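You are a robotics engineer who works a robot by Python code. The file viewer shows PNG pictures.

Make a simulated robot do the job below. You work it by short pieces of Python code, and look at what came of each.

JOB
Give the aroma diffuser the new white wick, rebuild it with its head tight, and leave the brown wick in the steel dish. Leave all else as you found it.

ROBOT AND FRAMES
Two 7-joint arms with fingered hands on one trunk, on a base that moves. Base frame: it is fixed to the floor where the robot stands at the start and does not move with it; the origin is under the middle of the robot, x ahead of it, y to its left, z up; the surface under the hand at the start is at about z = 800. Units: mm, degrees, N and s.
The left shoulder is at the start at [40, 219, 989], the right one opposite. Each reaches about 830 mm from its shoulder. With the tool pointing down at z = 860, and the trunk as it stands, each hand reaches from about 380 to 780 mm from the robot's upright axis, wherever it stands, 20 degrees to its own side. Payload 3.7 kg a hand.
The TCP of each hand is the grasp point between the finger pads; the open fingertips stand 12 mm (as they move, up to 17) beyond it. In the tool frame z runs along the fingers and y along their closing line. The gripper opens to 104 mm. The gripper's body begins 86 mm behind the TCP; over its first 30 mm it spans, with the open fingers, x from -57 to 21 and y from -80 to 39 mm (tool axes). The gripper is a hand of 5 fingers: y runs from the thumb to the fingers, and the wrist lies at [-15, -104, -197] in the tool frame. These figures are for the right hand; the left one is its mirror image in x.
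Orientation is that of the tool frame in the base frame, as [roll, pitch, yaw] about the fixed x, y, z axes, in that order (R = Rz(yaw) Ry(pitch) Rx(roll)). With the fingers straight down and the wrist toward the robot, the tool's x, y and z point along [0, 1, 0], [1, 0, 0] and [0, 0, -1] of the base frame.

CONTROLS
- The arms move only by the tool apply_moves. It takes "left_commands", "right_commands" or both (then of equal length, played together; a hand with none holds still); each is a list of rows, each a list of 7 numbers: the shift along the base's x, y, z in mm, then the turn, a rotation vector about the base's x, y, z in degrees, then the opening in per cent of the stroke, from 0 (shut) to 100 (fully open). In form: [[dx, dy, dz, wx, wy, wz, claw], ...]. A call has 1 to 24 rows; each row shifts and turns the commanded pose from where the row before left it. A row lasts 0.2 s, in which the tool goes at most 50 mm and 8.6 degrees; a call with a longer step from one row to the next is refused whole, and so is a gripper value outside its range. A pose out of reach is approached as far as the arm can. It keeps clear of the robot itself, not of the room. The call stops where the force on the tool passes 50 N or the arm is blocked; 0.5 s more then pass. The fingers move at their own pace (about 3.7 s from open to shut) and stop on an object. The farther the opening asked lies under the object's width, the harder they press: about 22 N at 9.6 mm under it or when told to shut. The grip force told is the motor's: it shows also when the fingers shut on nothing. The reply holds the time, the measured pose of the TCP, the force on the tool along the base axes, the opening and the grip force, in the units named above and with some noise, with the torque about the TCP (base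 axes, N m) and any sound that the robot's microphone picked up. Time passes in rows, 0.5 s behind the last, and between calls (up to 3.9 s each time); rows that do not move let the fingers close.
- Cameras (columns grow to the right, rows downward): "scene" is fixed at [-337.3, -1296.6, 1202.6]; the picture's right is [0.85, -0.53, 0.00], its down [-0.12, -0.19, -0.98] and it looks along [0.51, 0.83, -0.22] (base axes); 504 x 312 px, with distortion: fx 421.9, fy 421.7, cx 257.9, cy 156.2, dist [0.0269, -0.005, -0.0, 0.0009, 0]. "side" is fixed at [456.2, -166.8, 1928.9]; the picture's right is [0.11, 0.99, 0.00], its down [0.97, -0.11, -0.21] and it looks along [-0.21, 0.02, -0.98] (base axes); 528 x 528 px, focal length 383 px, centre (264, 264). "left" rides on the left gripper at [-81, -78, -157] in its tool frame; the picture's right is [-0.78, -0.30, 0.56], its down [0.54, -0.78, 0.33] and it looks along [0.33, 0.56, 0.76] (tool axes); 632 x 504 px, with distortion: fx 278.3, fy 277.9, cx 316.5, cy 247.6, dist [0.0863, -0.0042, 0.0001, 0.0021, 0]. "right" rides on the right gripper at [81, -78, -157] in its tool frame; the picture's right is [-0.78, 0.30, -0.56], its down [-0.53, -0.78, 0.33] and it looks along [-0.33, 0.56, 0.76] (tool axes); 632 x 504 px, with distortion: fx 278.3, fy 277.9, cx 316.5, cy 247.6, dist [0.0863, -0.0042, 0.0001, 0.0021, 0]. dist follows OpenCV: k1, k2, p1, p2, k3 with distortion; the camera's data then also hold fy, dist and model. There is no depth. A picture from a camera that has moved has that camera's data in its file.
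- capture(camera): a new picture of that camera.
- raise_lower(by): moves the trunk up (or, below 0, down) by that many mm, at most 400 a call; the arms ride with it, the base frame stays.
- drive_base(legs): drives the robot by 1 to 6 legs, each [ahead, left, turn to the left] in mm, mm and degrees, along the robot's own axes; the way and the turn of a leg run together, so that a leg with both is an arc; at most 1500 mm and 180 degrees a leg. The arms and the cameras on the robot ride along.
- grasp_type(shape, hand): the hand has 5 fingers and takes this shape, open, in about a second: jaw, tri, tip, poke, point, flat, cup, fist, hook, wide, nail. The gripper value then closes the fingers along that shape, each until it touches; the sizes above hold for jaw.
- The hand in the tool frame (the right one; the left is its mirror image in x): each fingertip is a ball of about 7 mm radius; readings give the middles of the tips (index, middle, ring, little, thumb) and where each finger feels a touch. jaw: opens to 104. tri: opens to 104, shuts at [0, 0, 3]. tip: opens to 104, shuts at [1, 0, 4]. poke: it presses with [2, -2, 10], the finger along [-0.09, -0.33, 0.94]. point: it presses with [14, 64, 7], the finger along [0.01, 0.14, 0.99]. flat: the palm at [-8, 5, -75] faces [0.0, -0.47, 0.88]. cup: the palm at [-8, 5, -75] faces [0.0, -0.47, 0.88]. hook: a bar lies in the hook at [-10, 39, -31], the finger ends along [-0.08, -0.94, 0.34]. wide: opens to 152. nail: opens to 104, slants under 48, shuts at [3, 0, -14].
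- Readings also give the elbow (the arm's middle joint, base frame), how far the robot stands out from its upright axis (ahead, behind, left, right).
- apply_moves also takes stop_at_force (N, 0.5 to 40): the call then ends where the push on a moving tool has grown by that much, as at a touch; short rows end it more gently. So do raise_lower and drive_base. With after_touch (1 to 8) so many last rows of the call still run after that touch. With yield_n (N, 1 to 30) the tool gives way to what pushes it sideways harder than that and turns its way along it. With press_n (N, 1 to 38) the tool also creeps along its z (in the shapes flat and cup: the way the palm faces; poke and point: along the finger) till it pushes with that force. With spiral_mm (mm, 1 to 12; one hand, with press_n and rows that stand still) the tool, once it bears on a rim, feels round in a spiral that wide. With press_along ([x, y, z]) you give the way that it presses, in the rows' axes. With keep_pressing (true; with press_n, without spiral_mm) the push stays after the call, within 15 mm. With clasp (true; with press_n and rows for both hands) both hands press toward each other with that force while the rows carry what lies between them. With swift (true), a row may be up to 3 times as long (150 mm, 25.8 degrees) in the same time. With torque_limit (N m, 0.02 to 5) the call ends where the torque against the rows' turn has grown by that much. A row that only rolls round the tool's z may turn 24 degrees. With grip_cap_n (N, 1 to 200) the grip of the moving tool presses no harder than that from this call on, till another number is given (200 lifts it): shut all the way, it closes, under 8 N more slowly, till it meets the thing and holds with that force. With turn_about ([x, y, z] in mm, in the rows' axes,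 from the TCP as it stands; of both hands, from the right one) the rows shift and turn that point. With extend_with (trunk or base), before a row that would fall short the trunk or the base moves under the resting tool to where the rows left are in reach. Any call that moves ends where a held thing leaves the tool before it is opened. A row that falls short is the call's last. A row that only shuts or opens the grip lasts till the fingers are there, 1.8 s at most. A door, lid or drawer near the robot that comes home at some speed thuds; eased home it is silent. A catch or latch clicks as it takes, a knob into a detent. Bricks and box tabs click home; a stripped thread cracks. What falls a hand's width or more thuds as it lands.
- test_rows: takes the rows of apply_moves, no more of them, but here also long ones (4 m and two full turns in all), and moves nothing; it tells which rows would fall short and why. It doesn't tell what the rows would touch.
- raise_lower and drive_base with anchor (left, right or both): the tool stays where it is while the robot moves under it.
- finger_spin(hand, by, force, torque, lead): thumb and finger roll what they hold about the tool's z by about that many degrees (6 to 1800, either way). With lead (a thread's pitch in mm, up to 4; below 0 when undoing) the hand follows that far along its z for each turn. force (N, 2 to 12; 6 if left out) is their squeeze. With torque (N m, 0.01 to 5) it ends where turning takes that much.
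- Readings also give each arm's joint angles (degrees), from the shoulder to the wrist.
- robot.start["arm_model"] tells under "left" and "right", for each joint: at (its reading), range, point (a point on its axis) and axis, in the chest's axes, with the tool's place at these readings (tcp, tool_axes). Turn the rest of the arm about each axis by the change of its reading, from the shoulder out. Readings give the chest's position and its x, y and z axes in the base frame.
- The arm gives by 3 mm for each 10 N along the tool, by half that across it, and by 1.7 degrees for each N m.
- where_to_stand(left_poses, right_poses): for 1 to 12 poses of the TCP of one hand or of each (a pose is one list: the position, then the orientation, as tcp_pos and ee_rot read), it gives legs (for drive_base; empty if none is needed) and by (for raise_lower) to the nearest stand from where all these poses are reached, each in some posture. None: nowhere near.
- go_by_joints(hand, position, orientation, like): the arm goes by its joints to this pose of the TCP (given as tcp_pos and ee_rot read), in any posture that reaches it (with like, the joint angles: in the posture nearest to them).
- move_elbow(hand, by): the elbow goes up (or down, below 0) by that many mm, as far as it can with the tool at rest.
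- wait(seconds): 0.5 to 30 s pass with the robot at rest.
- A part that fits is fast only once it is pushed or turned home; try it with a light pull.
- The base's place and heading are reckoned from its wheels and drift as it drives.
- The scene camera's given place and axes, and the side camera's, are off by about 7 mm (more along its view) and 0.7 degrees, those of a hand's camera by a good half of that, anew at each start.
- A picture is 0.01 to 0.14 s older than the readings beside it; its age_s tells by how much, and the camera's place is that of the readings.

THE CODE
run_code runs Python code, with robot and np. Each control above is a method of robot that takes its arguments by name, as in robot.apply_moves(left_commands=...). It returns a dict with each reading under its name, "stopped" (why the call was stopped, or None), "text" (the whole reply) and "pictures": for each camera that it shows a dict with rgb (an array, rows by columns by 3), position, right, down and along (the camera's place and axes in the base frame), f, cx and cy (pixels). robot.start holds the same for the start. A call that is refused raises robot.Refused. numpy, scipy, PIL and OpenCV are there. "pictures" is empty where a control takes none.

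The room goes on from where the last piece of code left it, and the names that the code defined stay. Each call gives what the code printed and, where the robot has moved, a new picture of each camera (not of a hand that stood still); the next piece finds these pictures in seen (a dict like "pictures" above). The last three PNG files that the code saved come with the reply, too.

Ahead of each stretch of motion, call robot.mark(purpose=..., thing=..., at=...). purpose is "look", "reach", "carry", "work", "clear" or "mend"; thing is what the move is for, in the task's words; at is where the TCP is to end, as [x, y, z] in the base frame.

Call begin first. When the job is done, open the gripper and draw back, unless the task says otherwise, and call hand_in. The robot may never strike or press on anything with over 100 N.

Request:
begin()

```text
The code runs in /workdir/runs/start0.
clock: 0.0
left_tcp_pos: [326.4, 362.9, 1007.0]
left_ee_rot: [180.0, 0.0, 90.0]
left_force: [0.6, 0.3, 0.0]
left_moment: [0.0, 0.0, -0.01]
left_width: 103.6
left_finger_force: 0.0
left_shape: jaw
left_fingertips: [[-6.0, 57.7, 3.6], [11.6, 59.1, 3.5], [27.8, 60.2, 0.0], [43.5, 56.8, -19.7], [-0.1, -59.1, 2.2]]
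left_joint angles: [35.5, 110.8, 1.9, 123.5, 107.7, -79.0, 32.4]
left_elbow: [-13.6, 514.9, 1093.9]
right_tcp_pos: [423.4, 46.6, 1009.1]
right_ee_rot: [179.9, 0.1, 90.0]
right_force: [0.3, 0.1, -0.3]
right_moment: [-0.02, -0.03, 0.04]
right_width: 103.8
right_finger_force: 0.0
right_shape: jaw
right_fingertips: [[5.9, 57.5, 3.3], [-10.5, 59.6, 3.5], [-28.4, 58.7, -0.3], [-43.0, 57.3, -19.3], [0.0, -58.8, 2.1]]
right_joint angles: [119.9, 10.5, -80.6, 97.5, -96.0, 98.8, -94.0]
right_elbow: [312.2, -257.3, 1151.3]
trunk travel left (down, up): [-226.0, 245.0]
robot x, y, heading: [-0.9, -0.1, 0.1]
stands out: [499.0, 428.0, 594.0, 311.0]
chest position: [-1.5, 2.2, 988.2]
chest axes: [[1.0, 0.0, -0.0002], [0.0, 1.0, -0.0019], [0.0002, 0.0019, 1.0]]
at 0 s; pictures: scene, right, left, side
```

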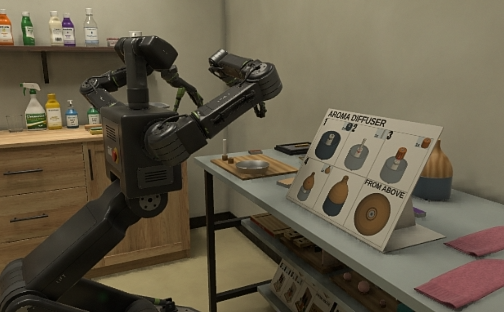

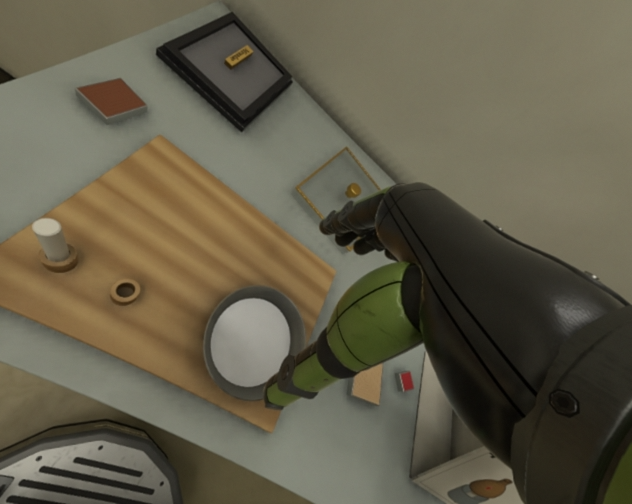

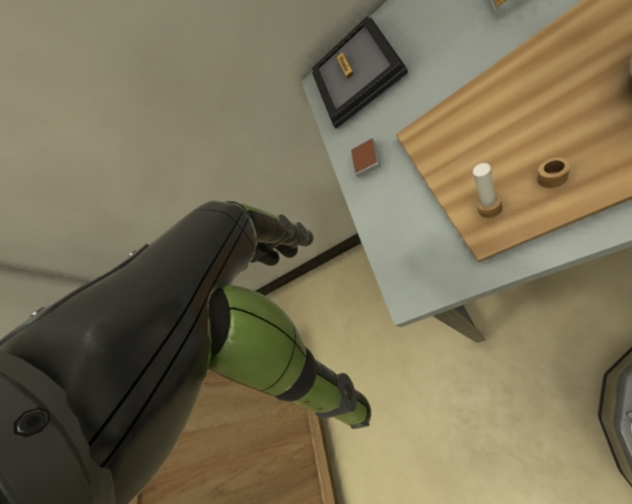

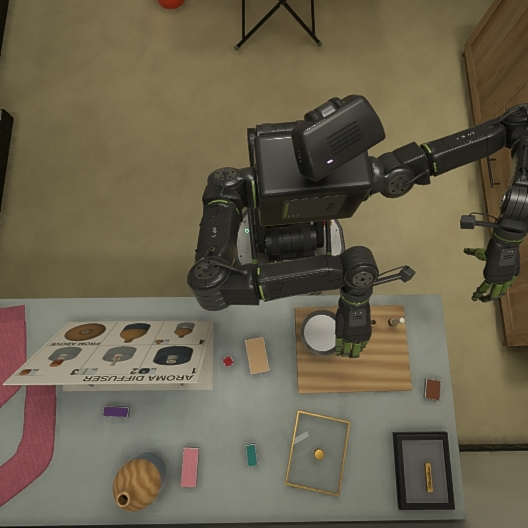

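```python
from PIL import Image
import cv2
print(robot.start.keys())
P=robot.start['pictures']
for k,v in P.items():
    print(k,{a:(b if a!='rgb' else b.shape) for a,b in v.items()})
def crop(p,box,s,name):
    im=Image.fromarray(p['rgb'] if isinstance(p,dict) else p).crop(box)
    im=im.resize((int(im.width*s),int(im.height*s)),Image.BICUBIC); im.save(name)
crop(P['scene'],(280,95,470,260),6,'a.png')
crop(P['side'],(0,300,240,528),5,'b.png')
print(robot.start['arm_model'])
```

```text
dict_keys(['stopped', 'text', 'clock', 'left_tcp_pos', 'left_ee_rot', 'left_force', 'left_moment', 'left_width', 'left_finger_force', 'left_shape', 'left_fingertips', 'left_joint angles', 'left_elbow', 'right_tcp_pos', 'right_ee_rot', 'right_force', 'right_moment', 'right_width', 'right_finger_force', 'right_shape', 'right_fingertips', 'right_joint angles', 'right_elbow', 'trunk travel left (down, up)', 'robot x, y, heading', 'stands out', 'chest position', 'chest axes', 'pictures', 'arm_model'])
scene {'position': array([ -337.3, -1296.6,  1202.6]), 'right': array([ 0.8493, -0.5279,  0.    ]), 'down': array([-0.1165, -0.1874, -0.9754]), 'along': array([ 0.5149,  0.8284, -0.2206]), 'f': 421.9, 'cx': 257.9, 'cy': 156.2, 'fy': 421.7, 'dist': array([ 0.0269, -0.005 , -0.    ,  0.0009,  0.    ]), 'model': 'radial', 'age_s': 0.11, 'rgb': (312, 504, 3)}
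right {'position': array([ 345.4,  129.2, 1165.7]), 'right': array([ 0.2969, -0.776 ,  0.5566]), 'down': array([-0.777 , -0.5351, -0.3316]), 'along': array([ 0.5551, -0.334 , -0.7618]), 'f': 278.3, 'cx': 316.5, 'cy': 247.6, 'fy': 277.9, 'dist': array([ 0.0863, -0.0042,  0.0001,  0.0021,  0.    ]), 'model': 'radial', 'age_s': 0.096, 'rgb': (504, 632, 3)}
left {'position': array([ 249.7,  282.4, 1164.1]), 'right': array([-0.2965, -0.776 , -0.5567]), 'down': array([-0.7768,  0.5351, -0.3322]), 'along': array([ 0.5557,  0.334 , -0.7613]), 'f': 278.3, 'cx': 316.5, 'cy': 247.6, 'fy': 277.9, 'dist': array([ 0.0863, -0.0042,  0.0001,  0.0021,  0.    ]), 'model': 'radial', 'age_s': 0.1, 'rgb': (504, 632, 3)}
side {'position': array([ 456.2, -166.8, 1928.9]), 'right': array([0.1107, 0.9938, 0.    ]), 'down': array([ 0.9708, -0.1082, -0.2141]), 'along': array([-0.2128,  0.0237, -0.9768]), 'f': 382.6, 'cx': 264.0, 'cy': 264.0, 'age_s': 0.11, 'rgb': (528, 528, 3)}
{'left': {'at': [35.55, 110.81, 1.93, 123.55, 107.72, -79.0, 32.41], 'range': [[-66.0, 170.0], [-23.0, 147.0], [-147.0, 147.0], [2.0, 144.0], [-164.0, 164.0], [-115.0, 115.0], [-172.0, 172.0]], 'point': [[39.8, 148.7, 0.9], [39.8, 217.2, 1.0], [20.1, 306.1, 28.7], [-9.8, 513.3, 105.4], [68.3, 479.3, 149.3], [222.9, 374.4, 218.0], [256.0, 374.5, 174.0]], 'axis': [[0.0, -1.0, -0.0019], [0.8135, -0.0011, 0.5815], [0.2066, -0.9342, -0.2908], [0.5707, 0.3565, -0.7398], [-0.7766, 0.5272, -0.345], [-0.4281, -0.8433, -0.3251], [-0.602, -0.0022, 0.7985]], 'slides': [False, False, False, False, False, False, False], 'tcp': [327.4, 359.9, 20.7], 'tool_axes': [[0.0002, 1.0, 0.0029], [1.0, -0.0002, 0.0002], [0.0002, 0.0029, -1.0]]}, 'right': {'at': [119.87, 10.51, -80.65, 97.48, -95.96, 98.8, -94.03], 'range': [[-66.0, 170.0], [-23.0, 147.0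], [-147.0, 147.0], [2.0, 144.0], [-164.0, 164.0], [-115.0, 115.0], [-172.0, 172.0]], 'point': [[39.8, -152.5, 0.3], [39.8, -221.0, 0.2], [120.9, -238.5, 46.8], [311.7, -259.8, 160.1], [325.4, -168.6, 186.0], [318.1, 27.6, 219.2], [351.2, 27.7, 175.3]], 'axis': [[0.0, -1.0, -0.0019], [0.4982, 0.0017, -0.867], [0.8525, -0.1833, 0.4895], [-0.5173, -0.1614, 0.8404], [-0.0365, 0.9853, 0.1667], [-0.7966, 0.072, -0.6001], [0.6018, 0.0022, -0.7986]], 'slides': [False, False, False, False, False, False, False], 'tcp': [422.6, 43.1, 22.0], 'tool_axes': [[0.0001, 1.0, 0.0028], [1.0, -0.0001, 0.0], [0.0, 0.0028, -1.0]]}}
at 0 s; pictures: a.png, b.png
```

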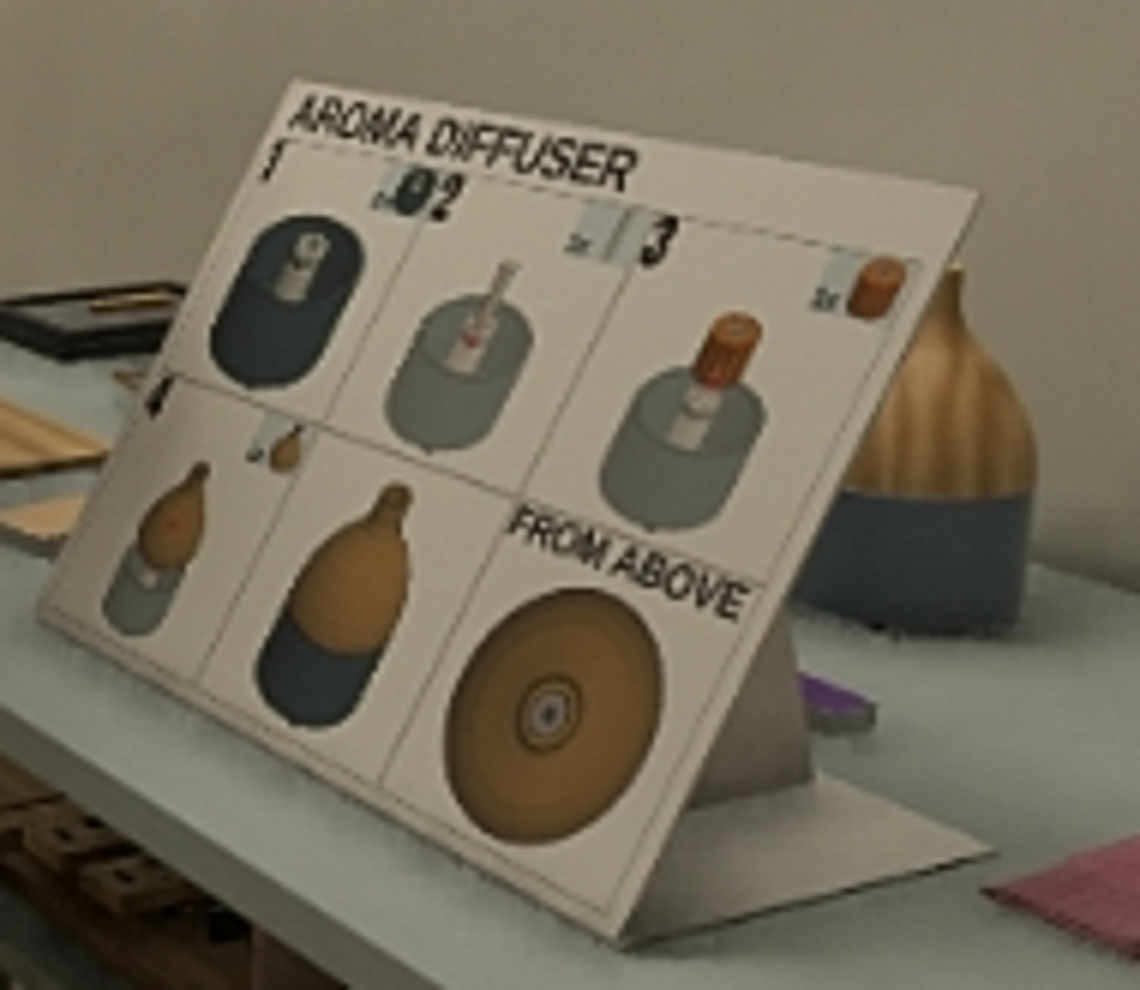

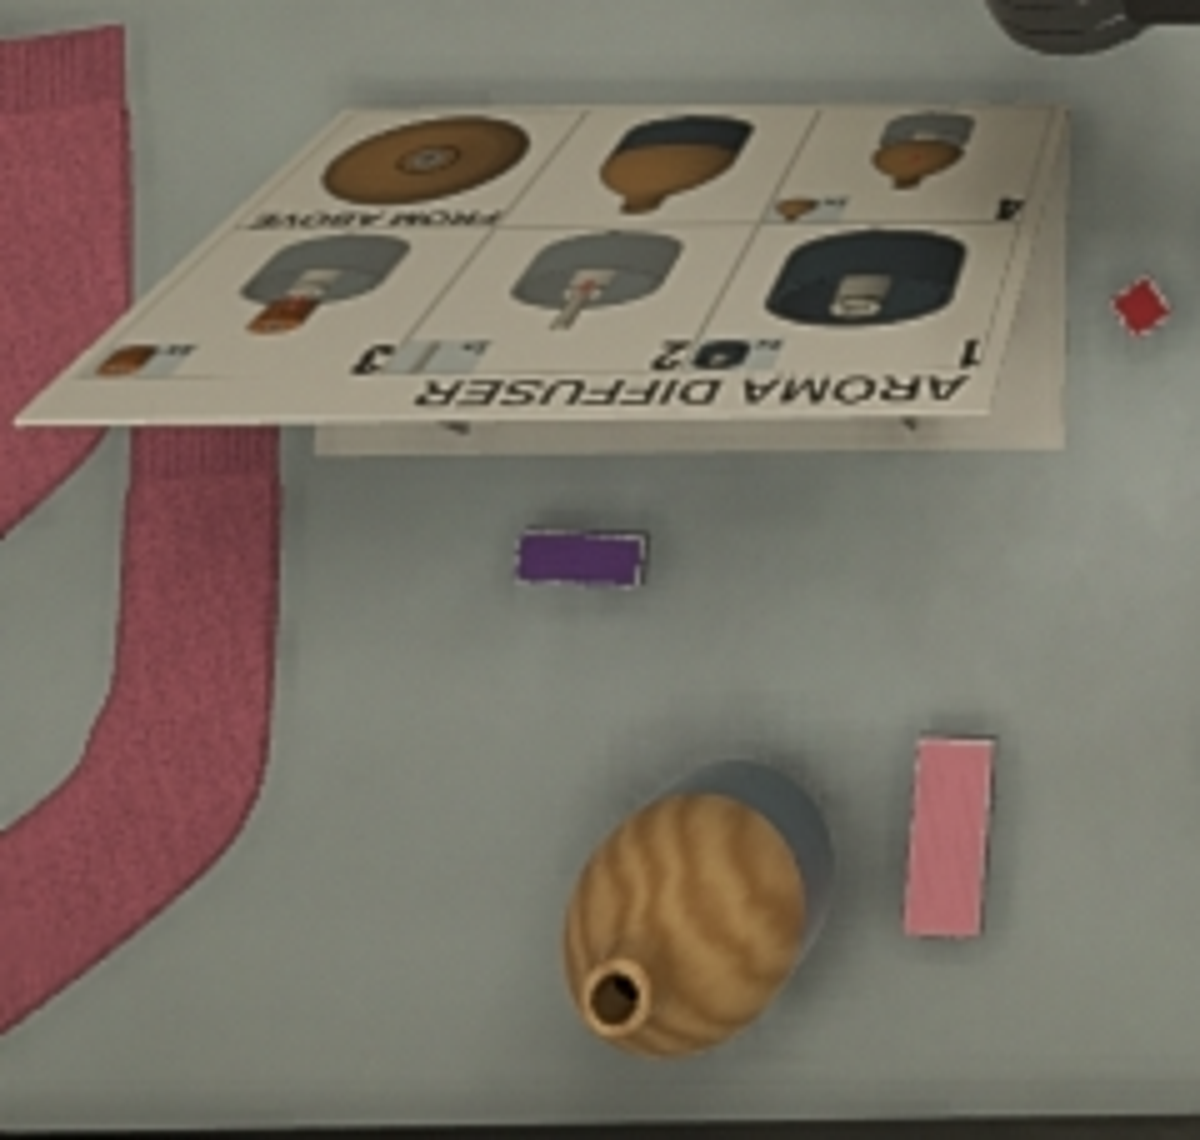

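```python
def cap(cam,n=1):
    ps=[robot.capture(camera=cam)['pictures'][cam] for i in range(n)]
    p=dict(ps[-1]); p['rgb']=np.clip(np.mean([q['rgb'].astype(float) for q in ps],0)+.5,0,255).astype(np.uint8)
    for k in('position','right','down','along'): p[k]=np.mean([np.array(q[k],float) for q in ps],0)
    return p
def Kd(p):
    K=np.array([[p['f'],0,p['cx']],[0,p.get('fy',p['f']),p['cy']],[0,0,1.]])
    d=np.array(p.get('dist',np.zeros(5)),float)
    return K,d
def Rm(p):
    R=np.array([p['right'],p['down'],p['along']],float)
    u,s,vt=np.linalg.svd(R); return u@vt
def ray(p,u,v):
    K,d=Kd(p)
    x=cv2.undistortPointsIter(np.array([[[u,v]]],float),K,d,None,None,(3,50,1e-8))[0,0]
    r=Rm(p).T@np.array([x[0],x[1],1]); return np.array(p['position'],float),r/np.linalg.norm(r)
def onz(p,u,v,z):
    o,r=ray(p,u,v); return o+r*(z-o[2])/r[2]
def proj(p,X):
    K,d=Kd(p); X=np.atleast_2d(np.array(X,float))
    c=(X-p['position'])@Rm(p).T
    return cv2.projectPoints(c,np.zeros(3),np.zeros(3),K,d)[0][:,0]
def tri(*obs):
    A=np.zeros((3,3));b=np.zeros(3);rs=[]
    for p,u,v in obs:
        o,r=ray(p,u,v);M=np.eye(3)-np.outer(r,r);A+=M;b+=M@o;rs.append((o,M))
    X=np.linalg.solve(A,b)
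    return X.round(1),[round(float(np.linalg.norm(M@(X-o))),1) for o,M in rs]
def crop(p,box,s,name,gain=1.0,pts=None,grid=10):
    from PIL import ImageDraw
    a=p['rgb'] if isinstance(p,dict) else p
    a=np.clip(a.astype(float)*gain,0,255).astype(np.uint8)
    im=Image.fromarray(a).crop(box)
    im=im.resize((int(im.width*s),int(im.height*s)),Image.BICUBIC)
    d=ImageDraw.Draw(im)
    if grid:
        for x in range((box[0]//grid+1)*grid,box[2],grid):
            X=(x-box[0]+.5)*s; d.line([(X,0),(X,8)],fill=(255,255,0)); d.text((X-8,9),str(x),fill=(255,255,0))
        for y in range((box[1]//grid+1)*grid,box[3],grid):
            Y=(y-box[1]+.5)*s; d.line([(0,Y),(8,Y)],fill=(255,255,0)); d.text((10,Y-5),str(y),fill=(255,255,0))
    if pts is not None:
        for q in pts:
            X=(q[0]-box[0]+.5)*s;Y=(q[1]-box[1]+.5)*s
            d.ellipse([X-1,Y-1,X+1,Y+1],fill=(0,255,255))
    im.save(name)
S0={c:cap(c,8) for c in('scene','side','left','right')}
crop(S0['scene'],(280,95,470,260),6,'a.png',1.5)
crop(S0['side'],(280,290,470,420),6,'b.png',1.3)
crop(S0['left'],(440,130,600,270),7,'c.png',1.2)
```

```text
at 0 s; pictures: a.png, b.png, c.png
```

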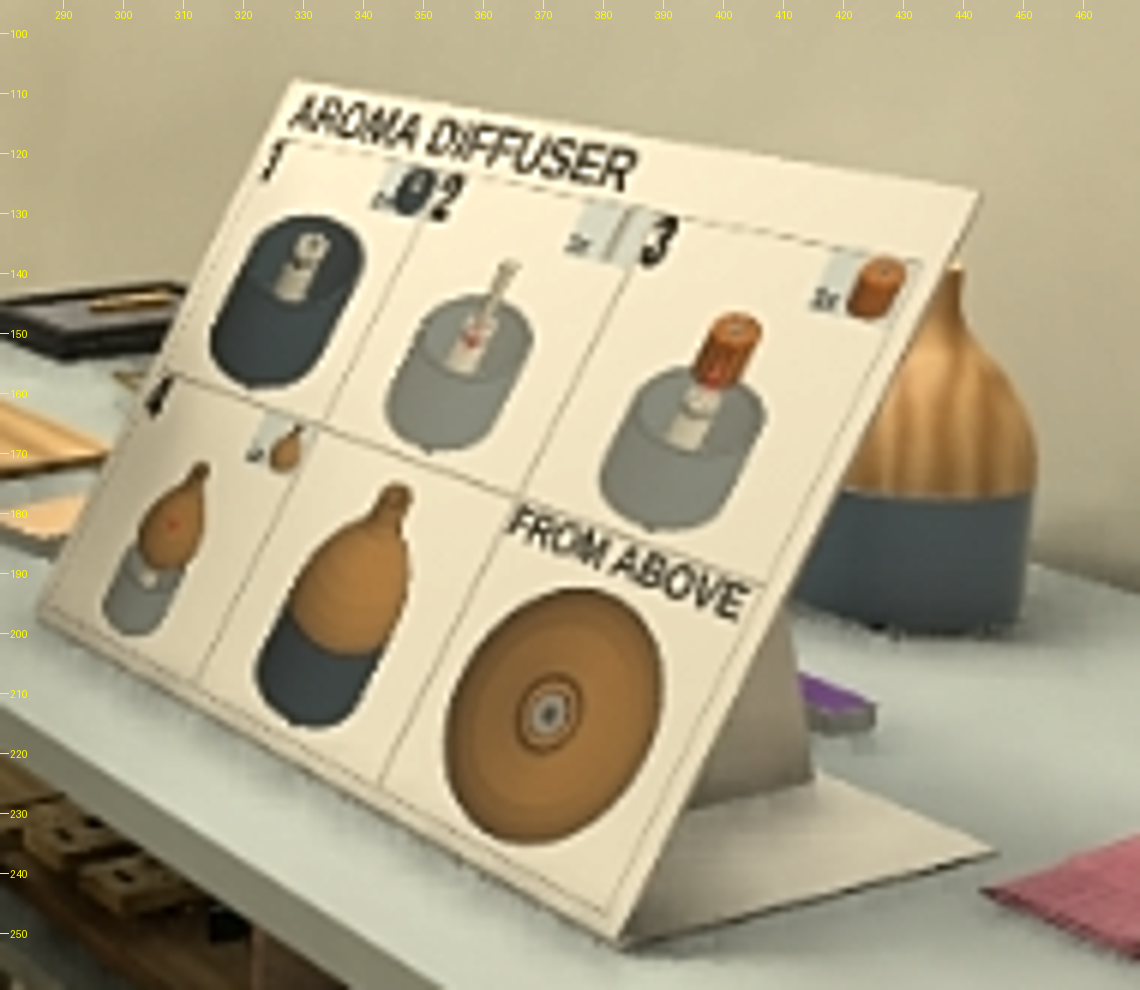

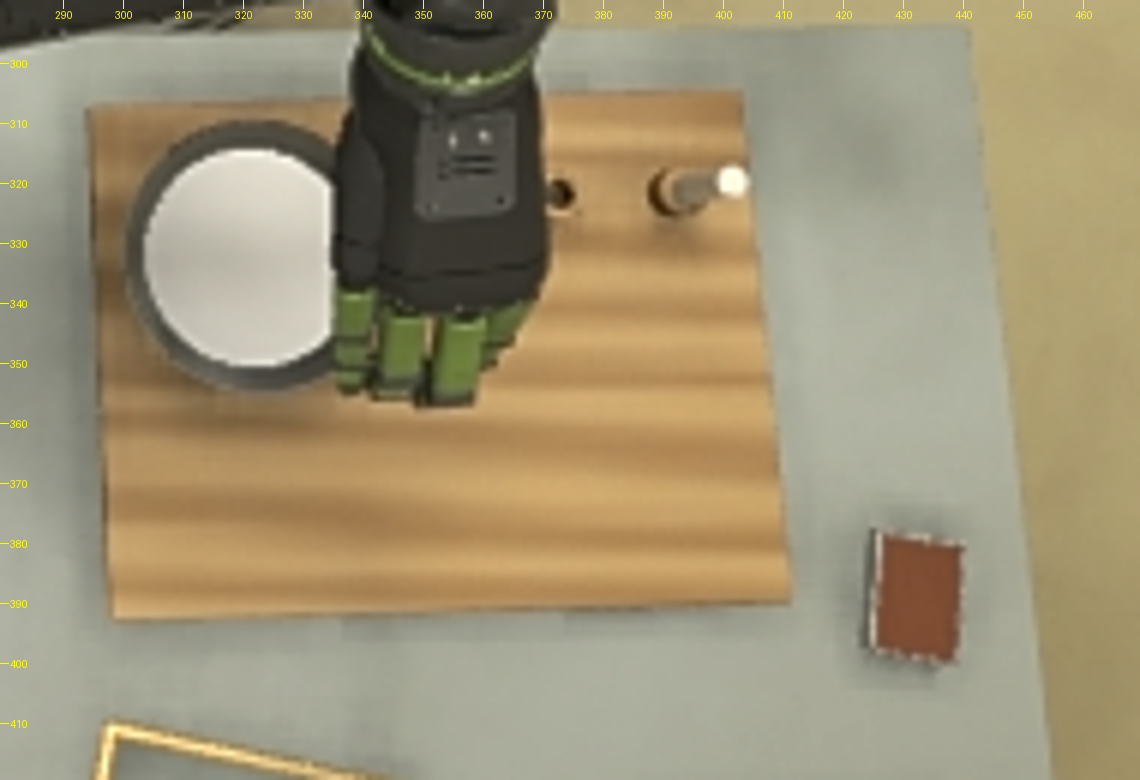

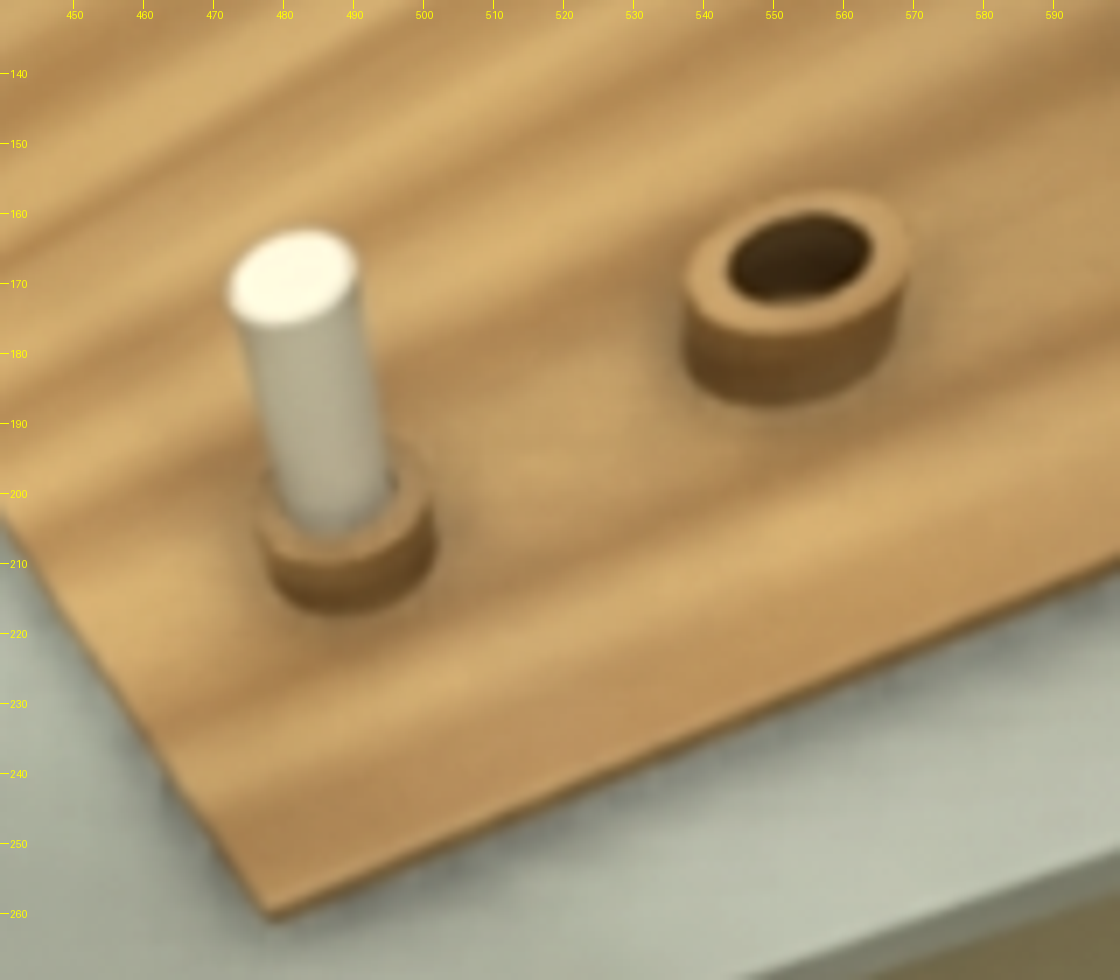

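```python
crop(S0['right'],(10,200,170,330),7,'a.png',1.2)
crop(S0['side'],(90,430,210,528),9,'b.png',1.3)
crop(S0['scene'],(180,120,330,210),8,'c.png',1.6)
```

```text
at 0 s; pictures: a.png, b.png, c.png
```

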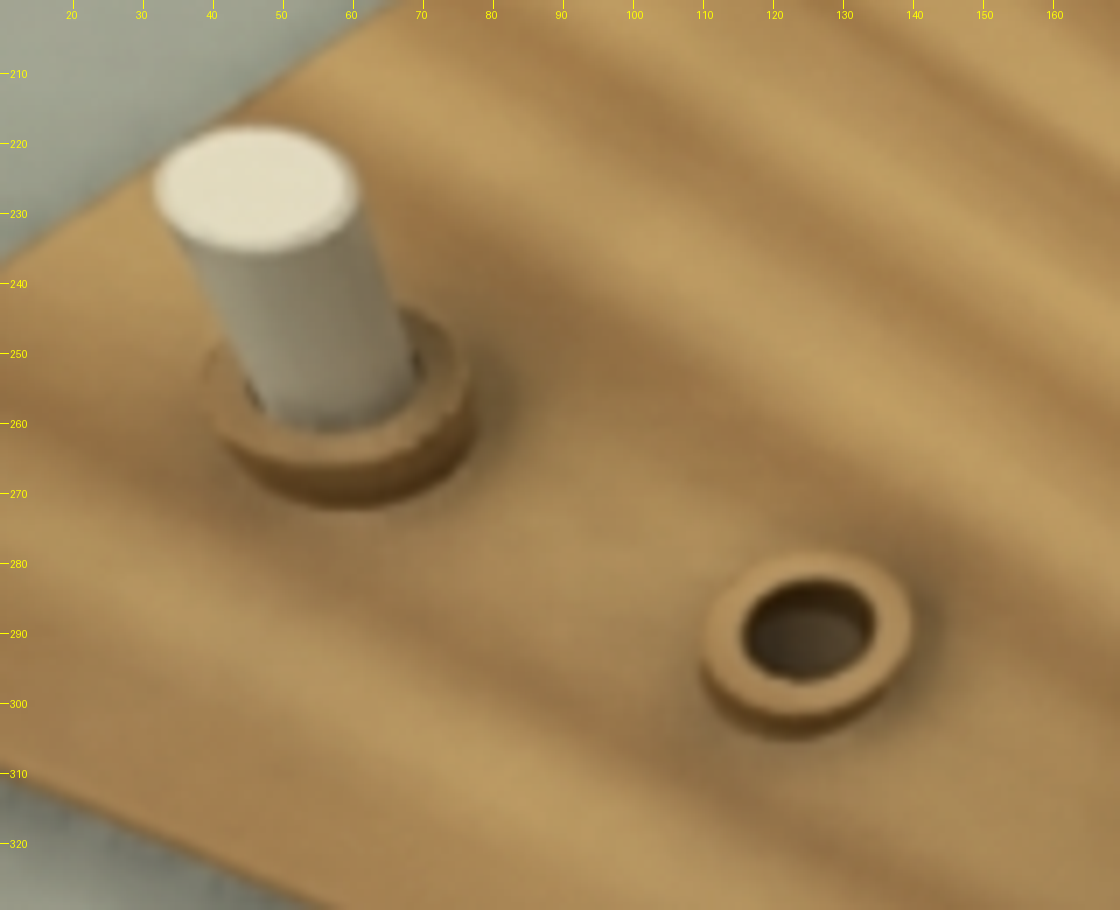

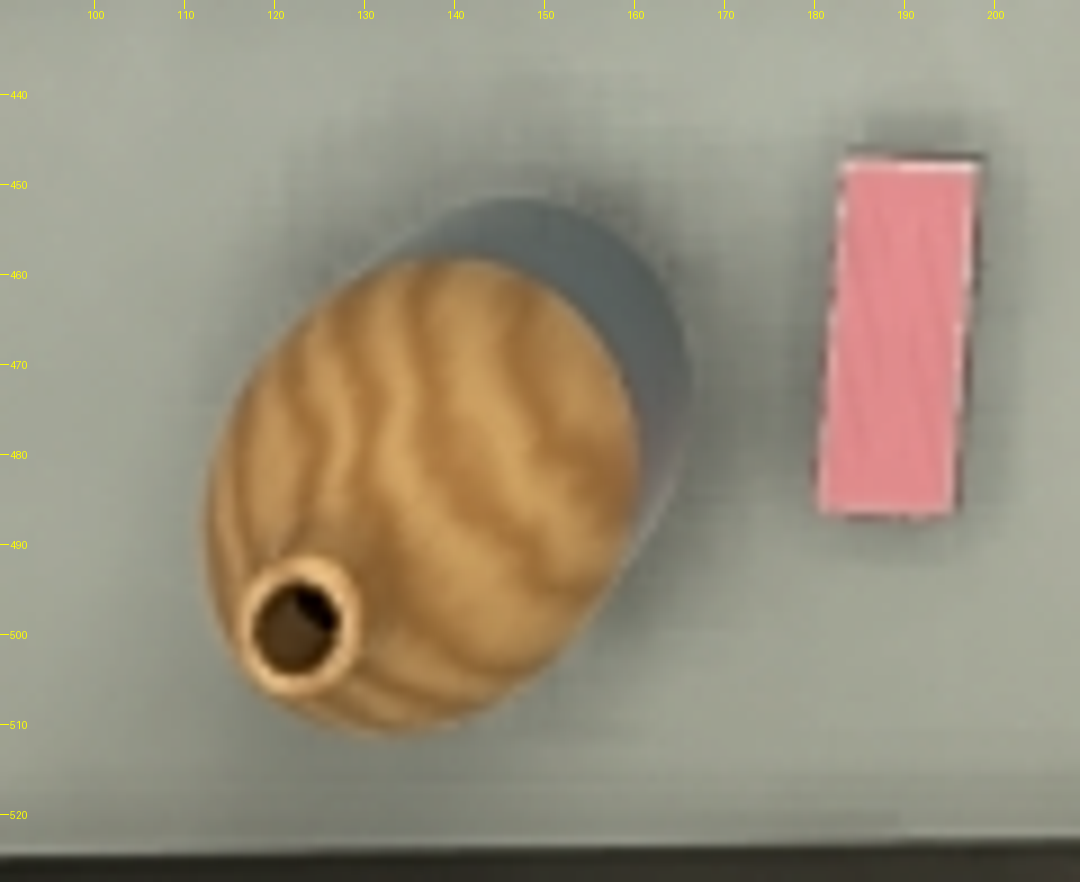

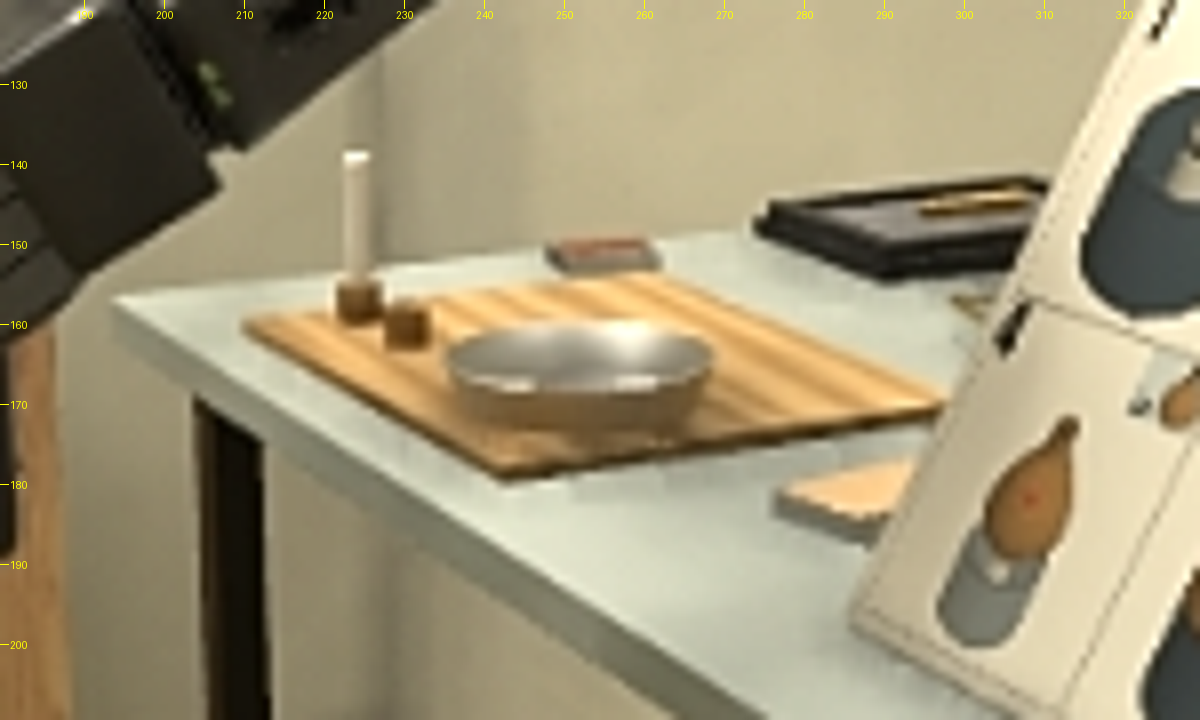

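```python
sc,sd,L,Rr=S0['scene'],S0['side'],S0['left'],S0['right']
print('wick top',tri((L,481.3,169.2),(Rr,46.2,226.6)),tri((L,481.3,169.2),(Rr,46.2,226.6),(sd,401.5,319.7),(sc,224,139)), tri((sd,401.5,319.7),(sc,224,139)))
print('ring2 top',tri((L,553.7,166.6),(Rr,125,289.6)),tri((sd,372.5,321.7),(sc,230.3,157)))
print('ring1 top',tri((L,488.4,200.7),(Rr,57.2,254.2)))
print('board corner near-left',tri((L,478.3,260),(sd,403,304.6),(sc,210,159.5)))
print('board far-left',tri((L,397,135),(Rr,160,135)),tri((sd,411,389.8),(sc,260,153.3)))
print('board near-right',tri((sd,294.5,307),(sc,242.5,178)),tri((Rr,273,431),(sc,242.5,178)))
print('board far-right',onz(sd,298,392.5,805))
print('neck top',tri((sd,122.6,499.2),(sc,434.7,139)))
print('placard top corners',tri((sd,3,384.3),(sc,443,126.5)),tri((sd,197.5,382.5),(sc,328.5,107.7)))
print('placard bottom',tri((sd,68,321.5),(sc,383,252)),tri((sd,213.5,321),(sc,285.7,197)))
print('placard foot',tri((sd,62.5,390.7),(sc,446,236.6)))
print('table corner',tri((sd,441,294),(sc,193.5,157)),onz(L,396,324,800))
for n,(u,v) in dict(purple=(116,411),pink=(189,467),teal=(251,455),red=(228,361),tan=(258,355),glass1=(298,410),glass2=(350,420),glass3=(339,494),glass4=(286,484),dish=(321.5,332.5),faredge=(150,523),nearedge=(100,297),base=(144.5,474)).items(): print(n,onz(sd,u,v,805).round())
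```

```text
wick top (array([414.6, 215.4, 898.3]), [4.0, 4.0]) (array([424.1, 211.8, 890.2]), [7.5, 9.2, 2.3, 12.6]) (array([428.3, 204.7, 895.1]), [5.3, 5.3])
ring2 top (array([410.1, 156.2, 835.5]), [4.1, 4.1]) (array([423.2, 144.2, 832.7]), [5.8, 5.8])
ring1 top (array([414.4, 215.6, 834.2]), [4.2, 4.2])
board corner near-left (array([378.8, 252.3, 802.2]), [11.1, 1.8, 12.3])
board far-left (array([605.6, 239.8, 810.6]), [4.2, 4.2]) (array([617.7, 227.4, 809. ]), [2.6, 2.6])
board near-right (array([355.5, -68.6, 807.3]), [6.6, 6.6]) (array([356.8, -65.4, 803.7]), [7.2, 7.2])
board far-right [588.1258392  -85.68344268 805.        ]
neck top (array([ 754.2, -523. ,  974.4]), [3.6, 3.6])
placard top corners (array([ 471.7, -740.1, 1063.2]), [2.7, 2.7]) (array([ 516.1, -320.9, 1063.2]), [3.9, 3.9])
placard bottom (array([ 321.8, -728.8,  806. ]), [4.7, 4.7]) (array([ 368.6, -308.3,  802.6]), [5.9, 5.9])
placard foot (array([ 512.7, -745.4,  803.5]), [3.8, 3.8])
table corner (array([363.8, 371.4, 796.3]), [5.6, 5.6]) [344.25040275 376.56336621 800.        ]
purple [ 581. -594.  805.]
pink [ 745. -402.  805.]
teal [ 734. -233.  805.]
red [ 481. -273.  805.]
tan [ 474. -186.  805.]
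glass1 [634. -92. 805.]
glass2 [676.  48. 805.]
glass3 [855. -11. 805.]
glass4 [ 816. -148.  805.]
dish [431.   3. 805.]
faredge [ 868. -513.  805.]
nearedge [ 257. -632.  805.]
base [ 749. -522.  805.]
at 0 s; pictures: none, as the robot has not moved
```

```python
crop(S0['scene'],(0,150,420,312),3.3,'a.png',2.2,grid=20)
crop(S0['side'],(170,80,420,320),4.5,'b.png',1.8,grid=20)
src=np.float32([[328.5,107.7],[443,126.5],[383,252],[285.7,197]]);dst=np.float32([[0,0],[1260,0],[1260,891],[0,891]])
im=cv2.warpPerspective(np.clip(sc['rgb']*1.4,0,255).astype(np.uint8),cv2.getPerspectiveTransform(src,dst),(1260,891),flags=cv2.INTER_LANCZOS4)
Image.fromarray(im).save('c.png')
```

```text
at 0 s; pictures: a.png, b.png, c.png
```

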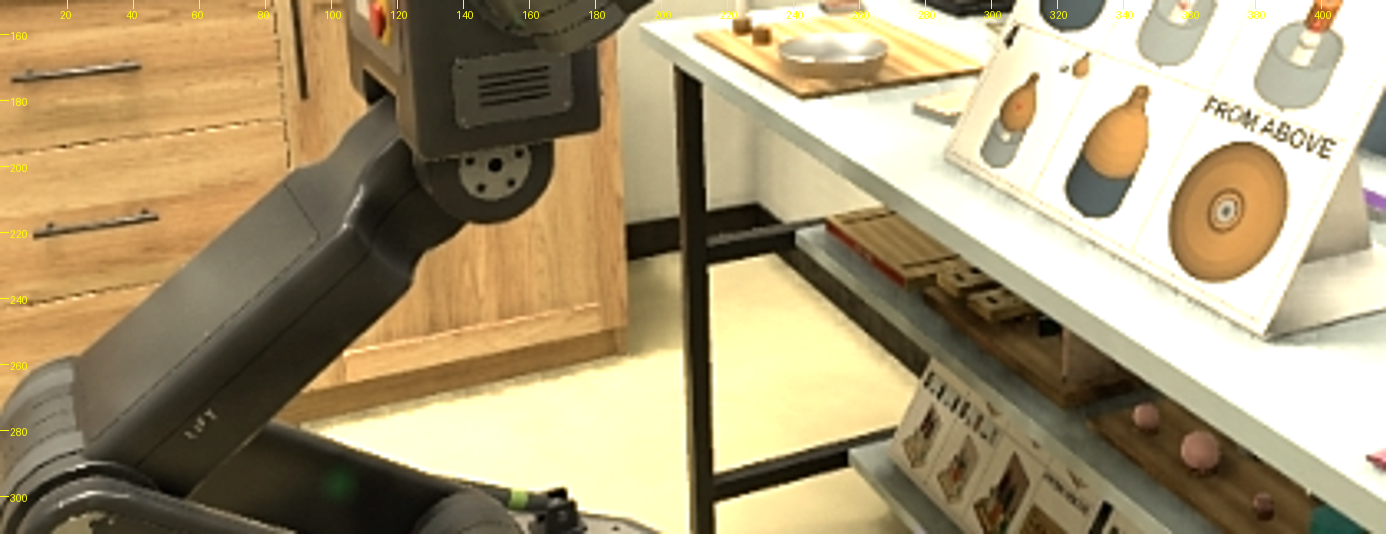

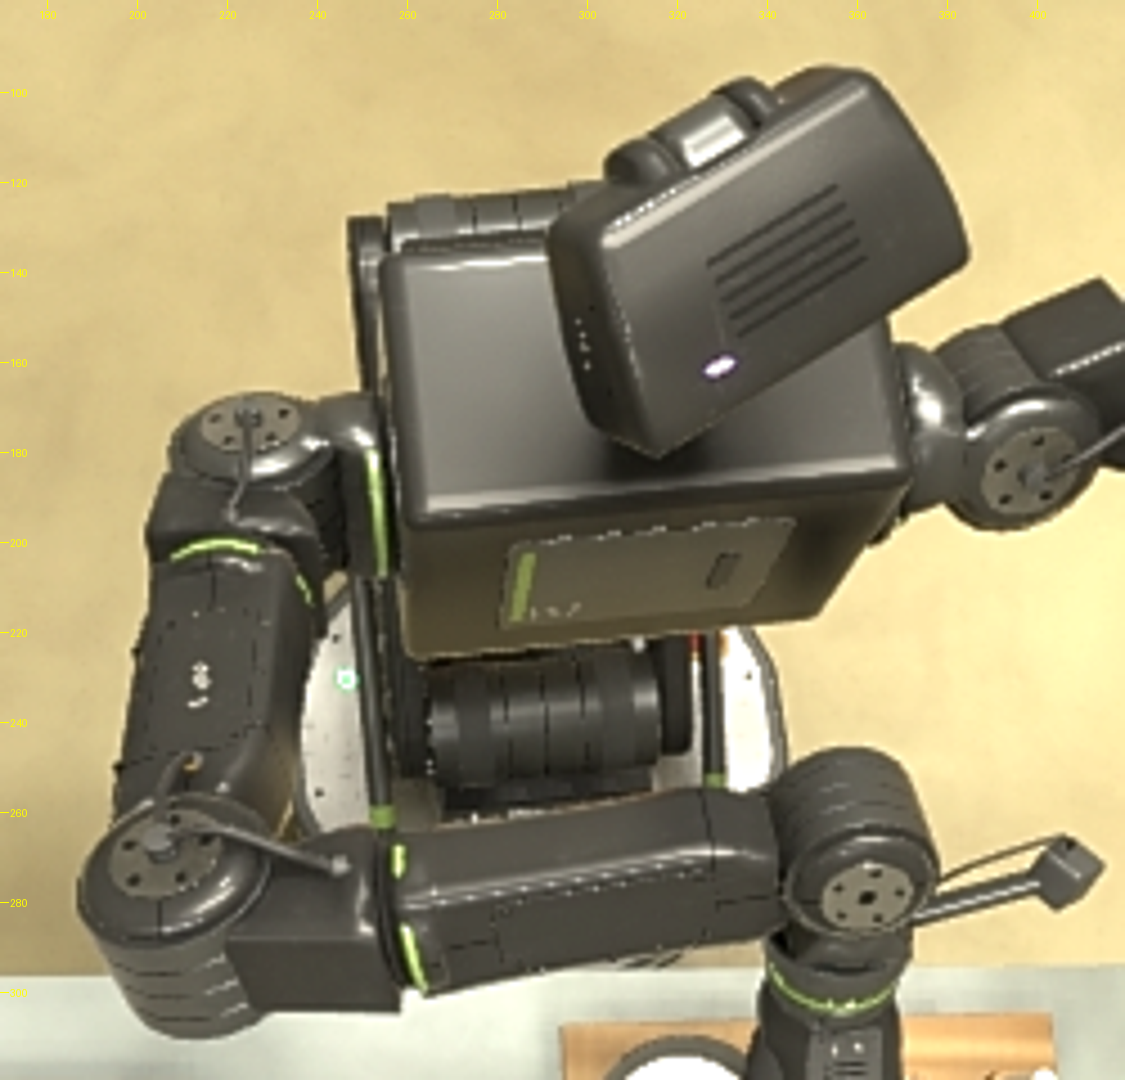

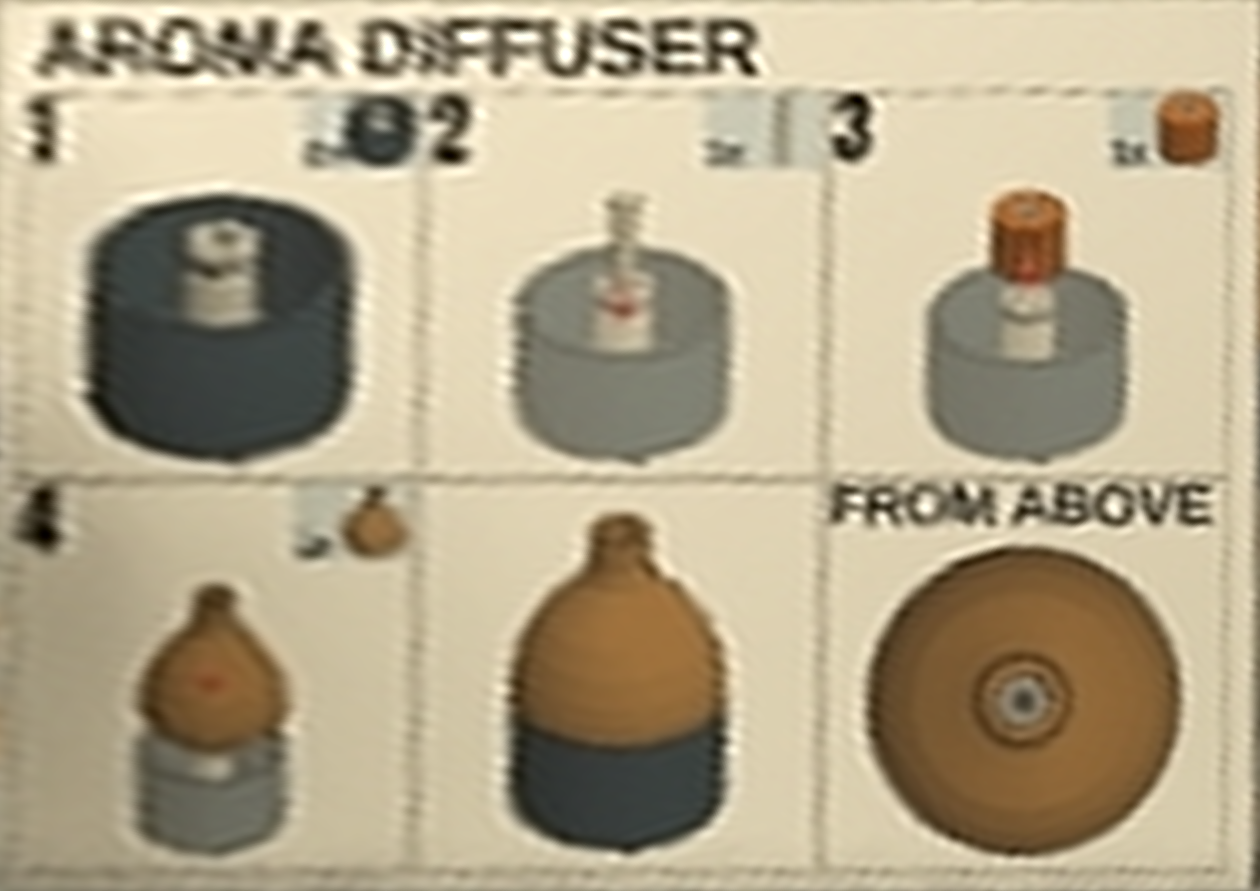

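```python
from scipy.spatial.transform import Rotation as Rot
from scipy.optimize import least_squares
e1=np.array([.9938,-.1107,0]);e2=np.array([.1107,.9938,0])
def onplane(p,u,v,n,d):
    o,r=ray(p,u,v);return o+r*(d-o@n)/(r@n)
c=np.array([363.8,371.4,796]);print(c@e1,c@e2)
for uv in[(241,218),(257,285),(208,200),(268,288)]:
    X=onplane(sc,*uv,e2,c@e2-50);print(uv,X.round(),X@e1)
# base rim
for z in(200,250,300):
    print(z,[onz(Rr,*uv,z).round() for uv in[(100,420),(150,436),(180,490),(20,445)]],onz(sd,234,250,z).round(),onz(sd,344,245,z).round())
# diffuser profile
D=np.array([753,-522.5,0]);n=D-sc['position'];n[2]=0;n/=np.linalg.norm(n);t=np.array([n[1],-n[0],0])
for uv in[(439.5,139.5),(439.5,147),(443,153),(448,159),(451.5,166),(452.5,172),(452,176),(451,185),(449.5,196),(449,198)]:
    X=onplane(sc,*uv,n,D@n);print(uv,((X-D)@t).round(1),X[2].round(1))
r=robot.test_rows(right_commands=[[0,-200,100,0,0,0,100]]);print(r)
crop(sc,(400,125,470,210),12,'a.png',1.6,grid=5)
```

```text
320.43046 409.36998
(241, 218) [563. 299. 497.] 526.2979500535473
(257, 285) [643. 290. 139.] 607.3952766712262
(208, 200) [407. 316. 607.] 369.94414558065307
(268, 288) [703. 283. 108.] 667.4047207970435
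200 [array([266.,  74., 200.]), array([263., -48., 200.]), array([ 185., -181.,  200.]), array([198., 175., 200.])] [  -2. -256.  200.] [ 31. 257. 200.]
250 [array([270.,  76., 250.]), array([267., -39., 250.]), array([ 193., -165.,  250.]), array([205., 173., 250.])] [  11. -254.  250.] [ 43. 245. 250.]
300 [array([274.,  79., 300.]), array([271., -30., 300.]), array([ 201., -148.,  300.]), array([213., 171., 300.])] [  24. -251.  300.] [ 55. 233. 300.]
(439.5, 139.5) 17.2 975.5
(439.5, 147) 19.2 953.2
(443, 153) 30.1 936.0
(448, 159) 45.0 919.2
(451.5, 166) 56.1 899.0
(452.5, 172) 60.4 881.2
(452, 176) 60.2 869.0
(451, 185) 60.0 841.3
(449.5, 196) 59.1 807.0
(449, 198) 58.3 800.6
{'stopped': None, 'text': 'every row is in reach\nright fingertips at the last pose, as now bent (base frame): [[481.0, -148.0, 1107.0], [482.0, -165.0, 1106.0], [482.0, -182.0, 1110.0], [480.0, -197.0, 1129.0], [364.0, -154.0, 1108.0]]', 'every row is in reach': '', 'right fingertips at the last pose, as now bent (base frame)': [[481.0, -148.0, 1107.0], [482.0, -165.0, 1106.0], [482.0, -182.0, 1110.0], [480.0, -197.0, 1129.0], [364.0, -154.0, 1108.0]], 'pictures': {}}
at 0 s; pictures: scene, side, a.png
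```

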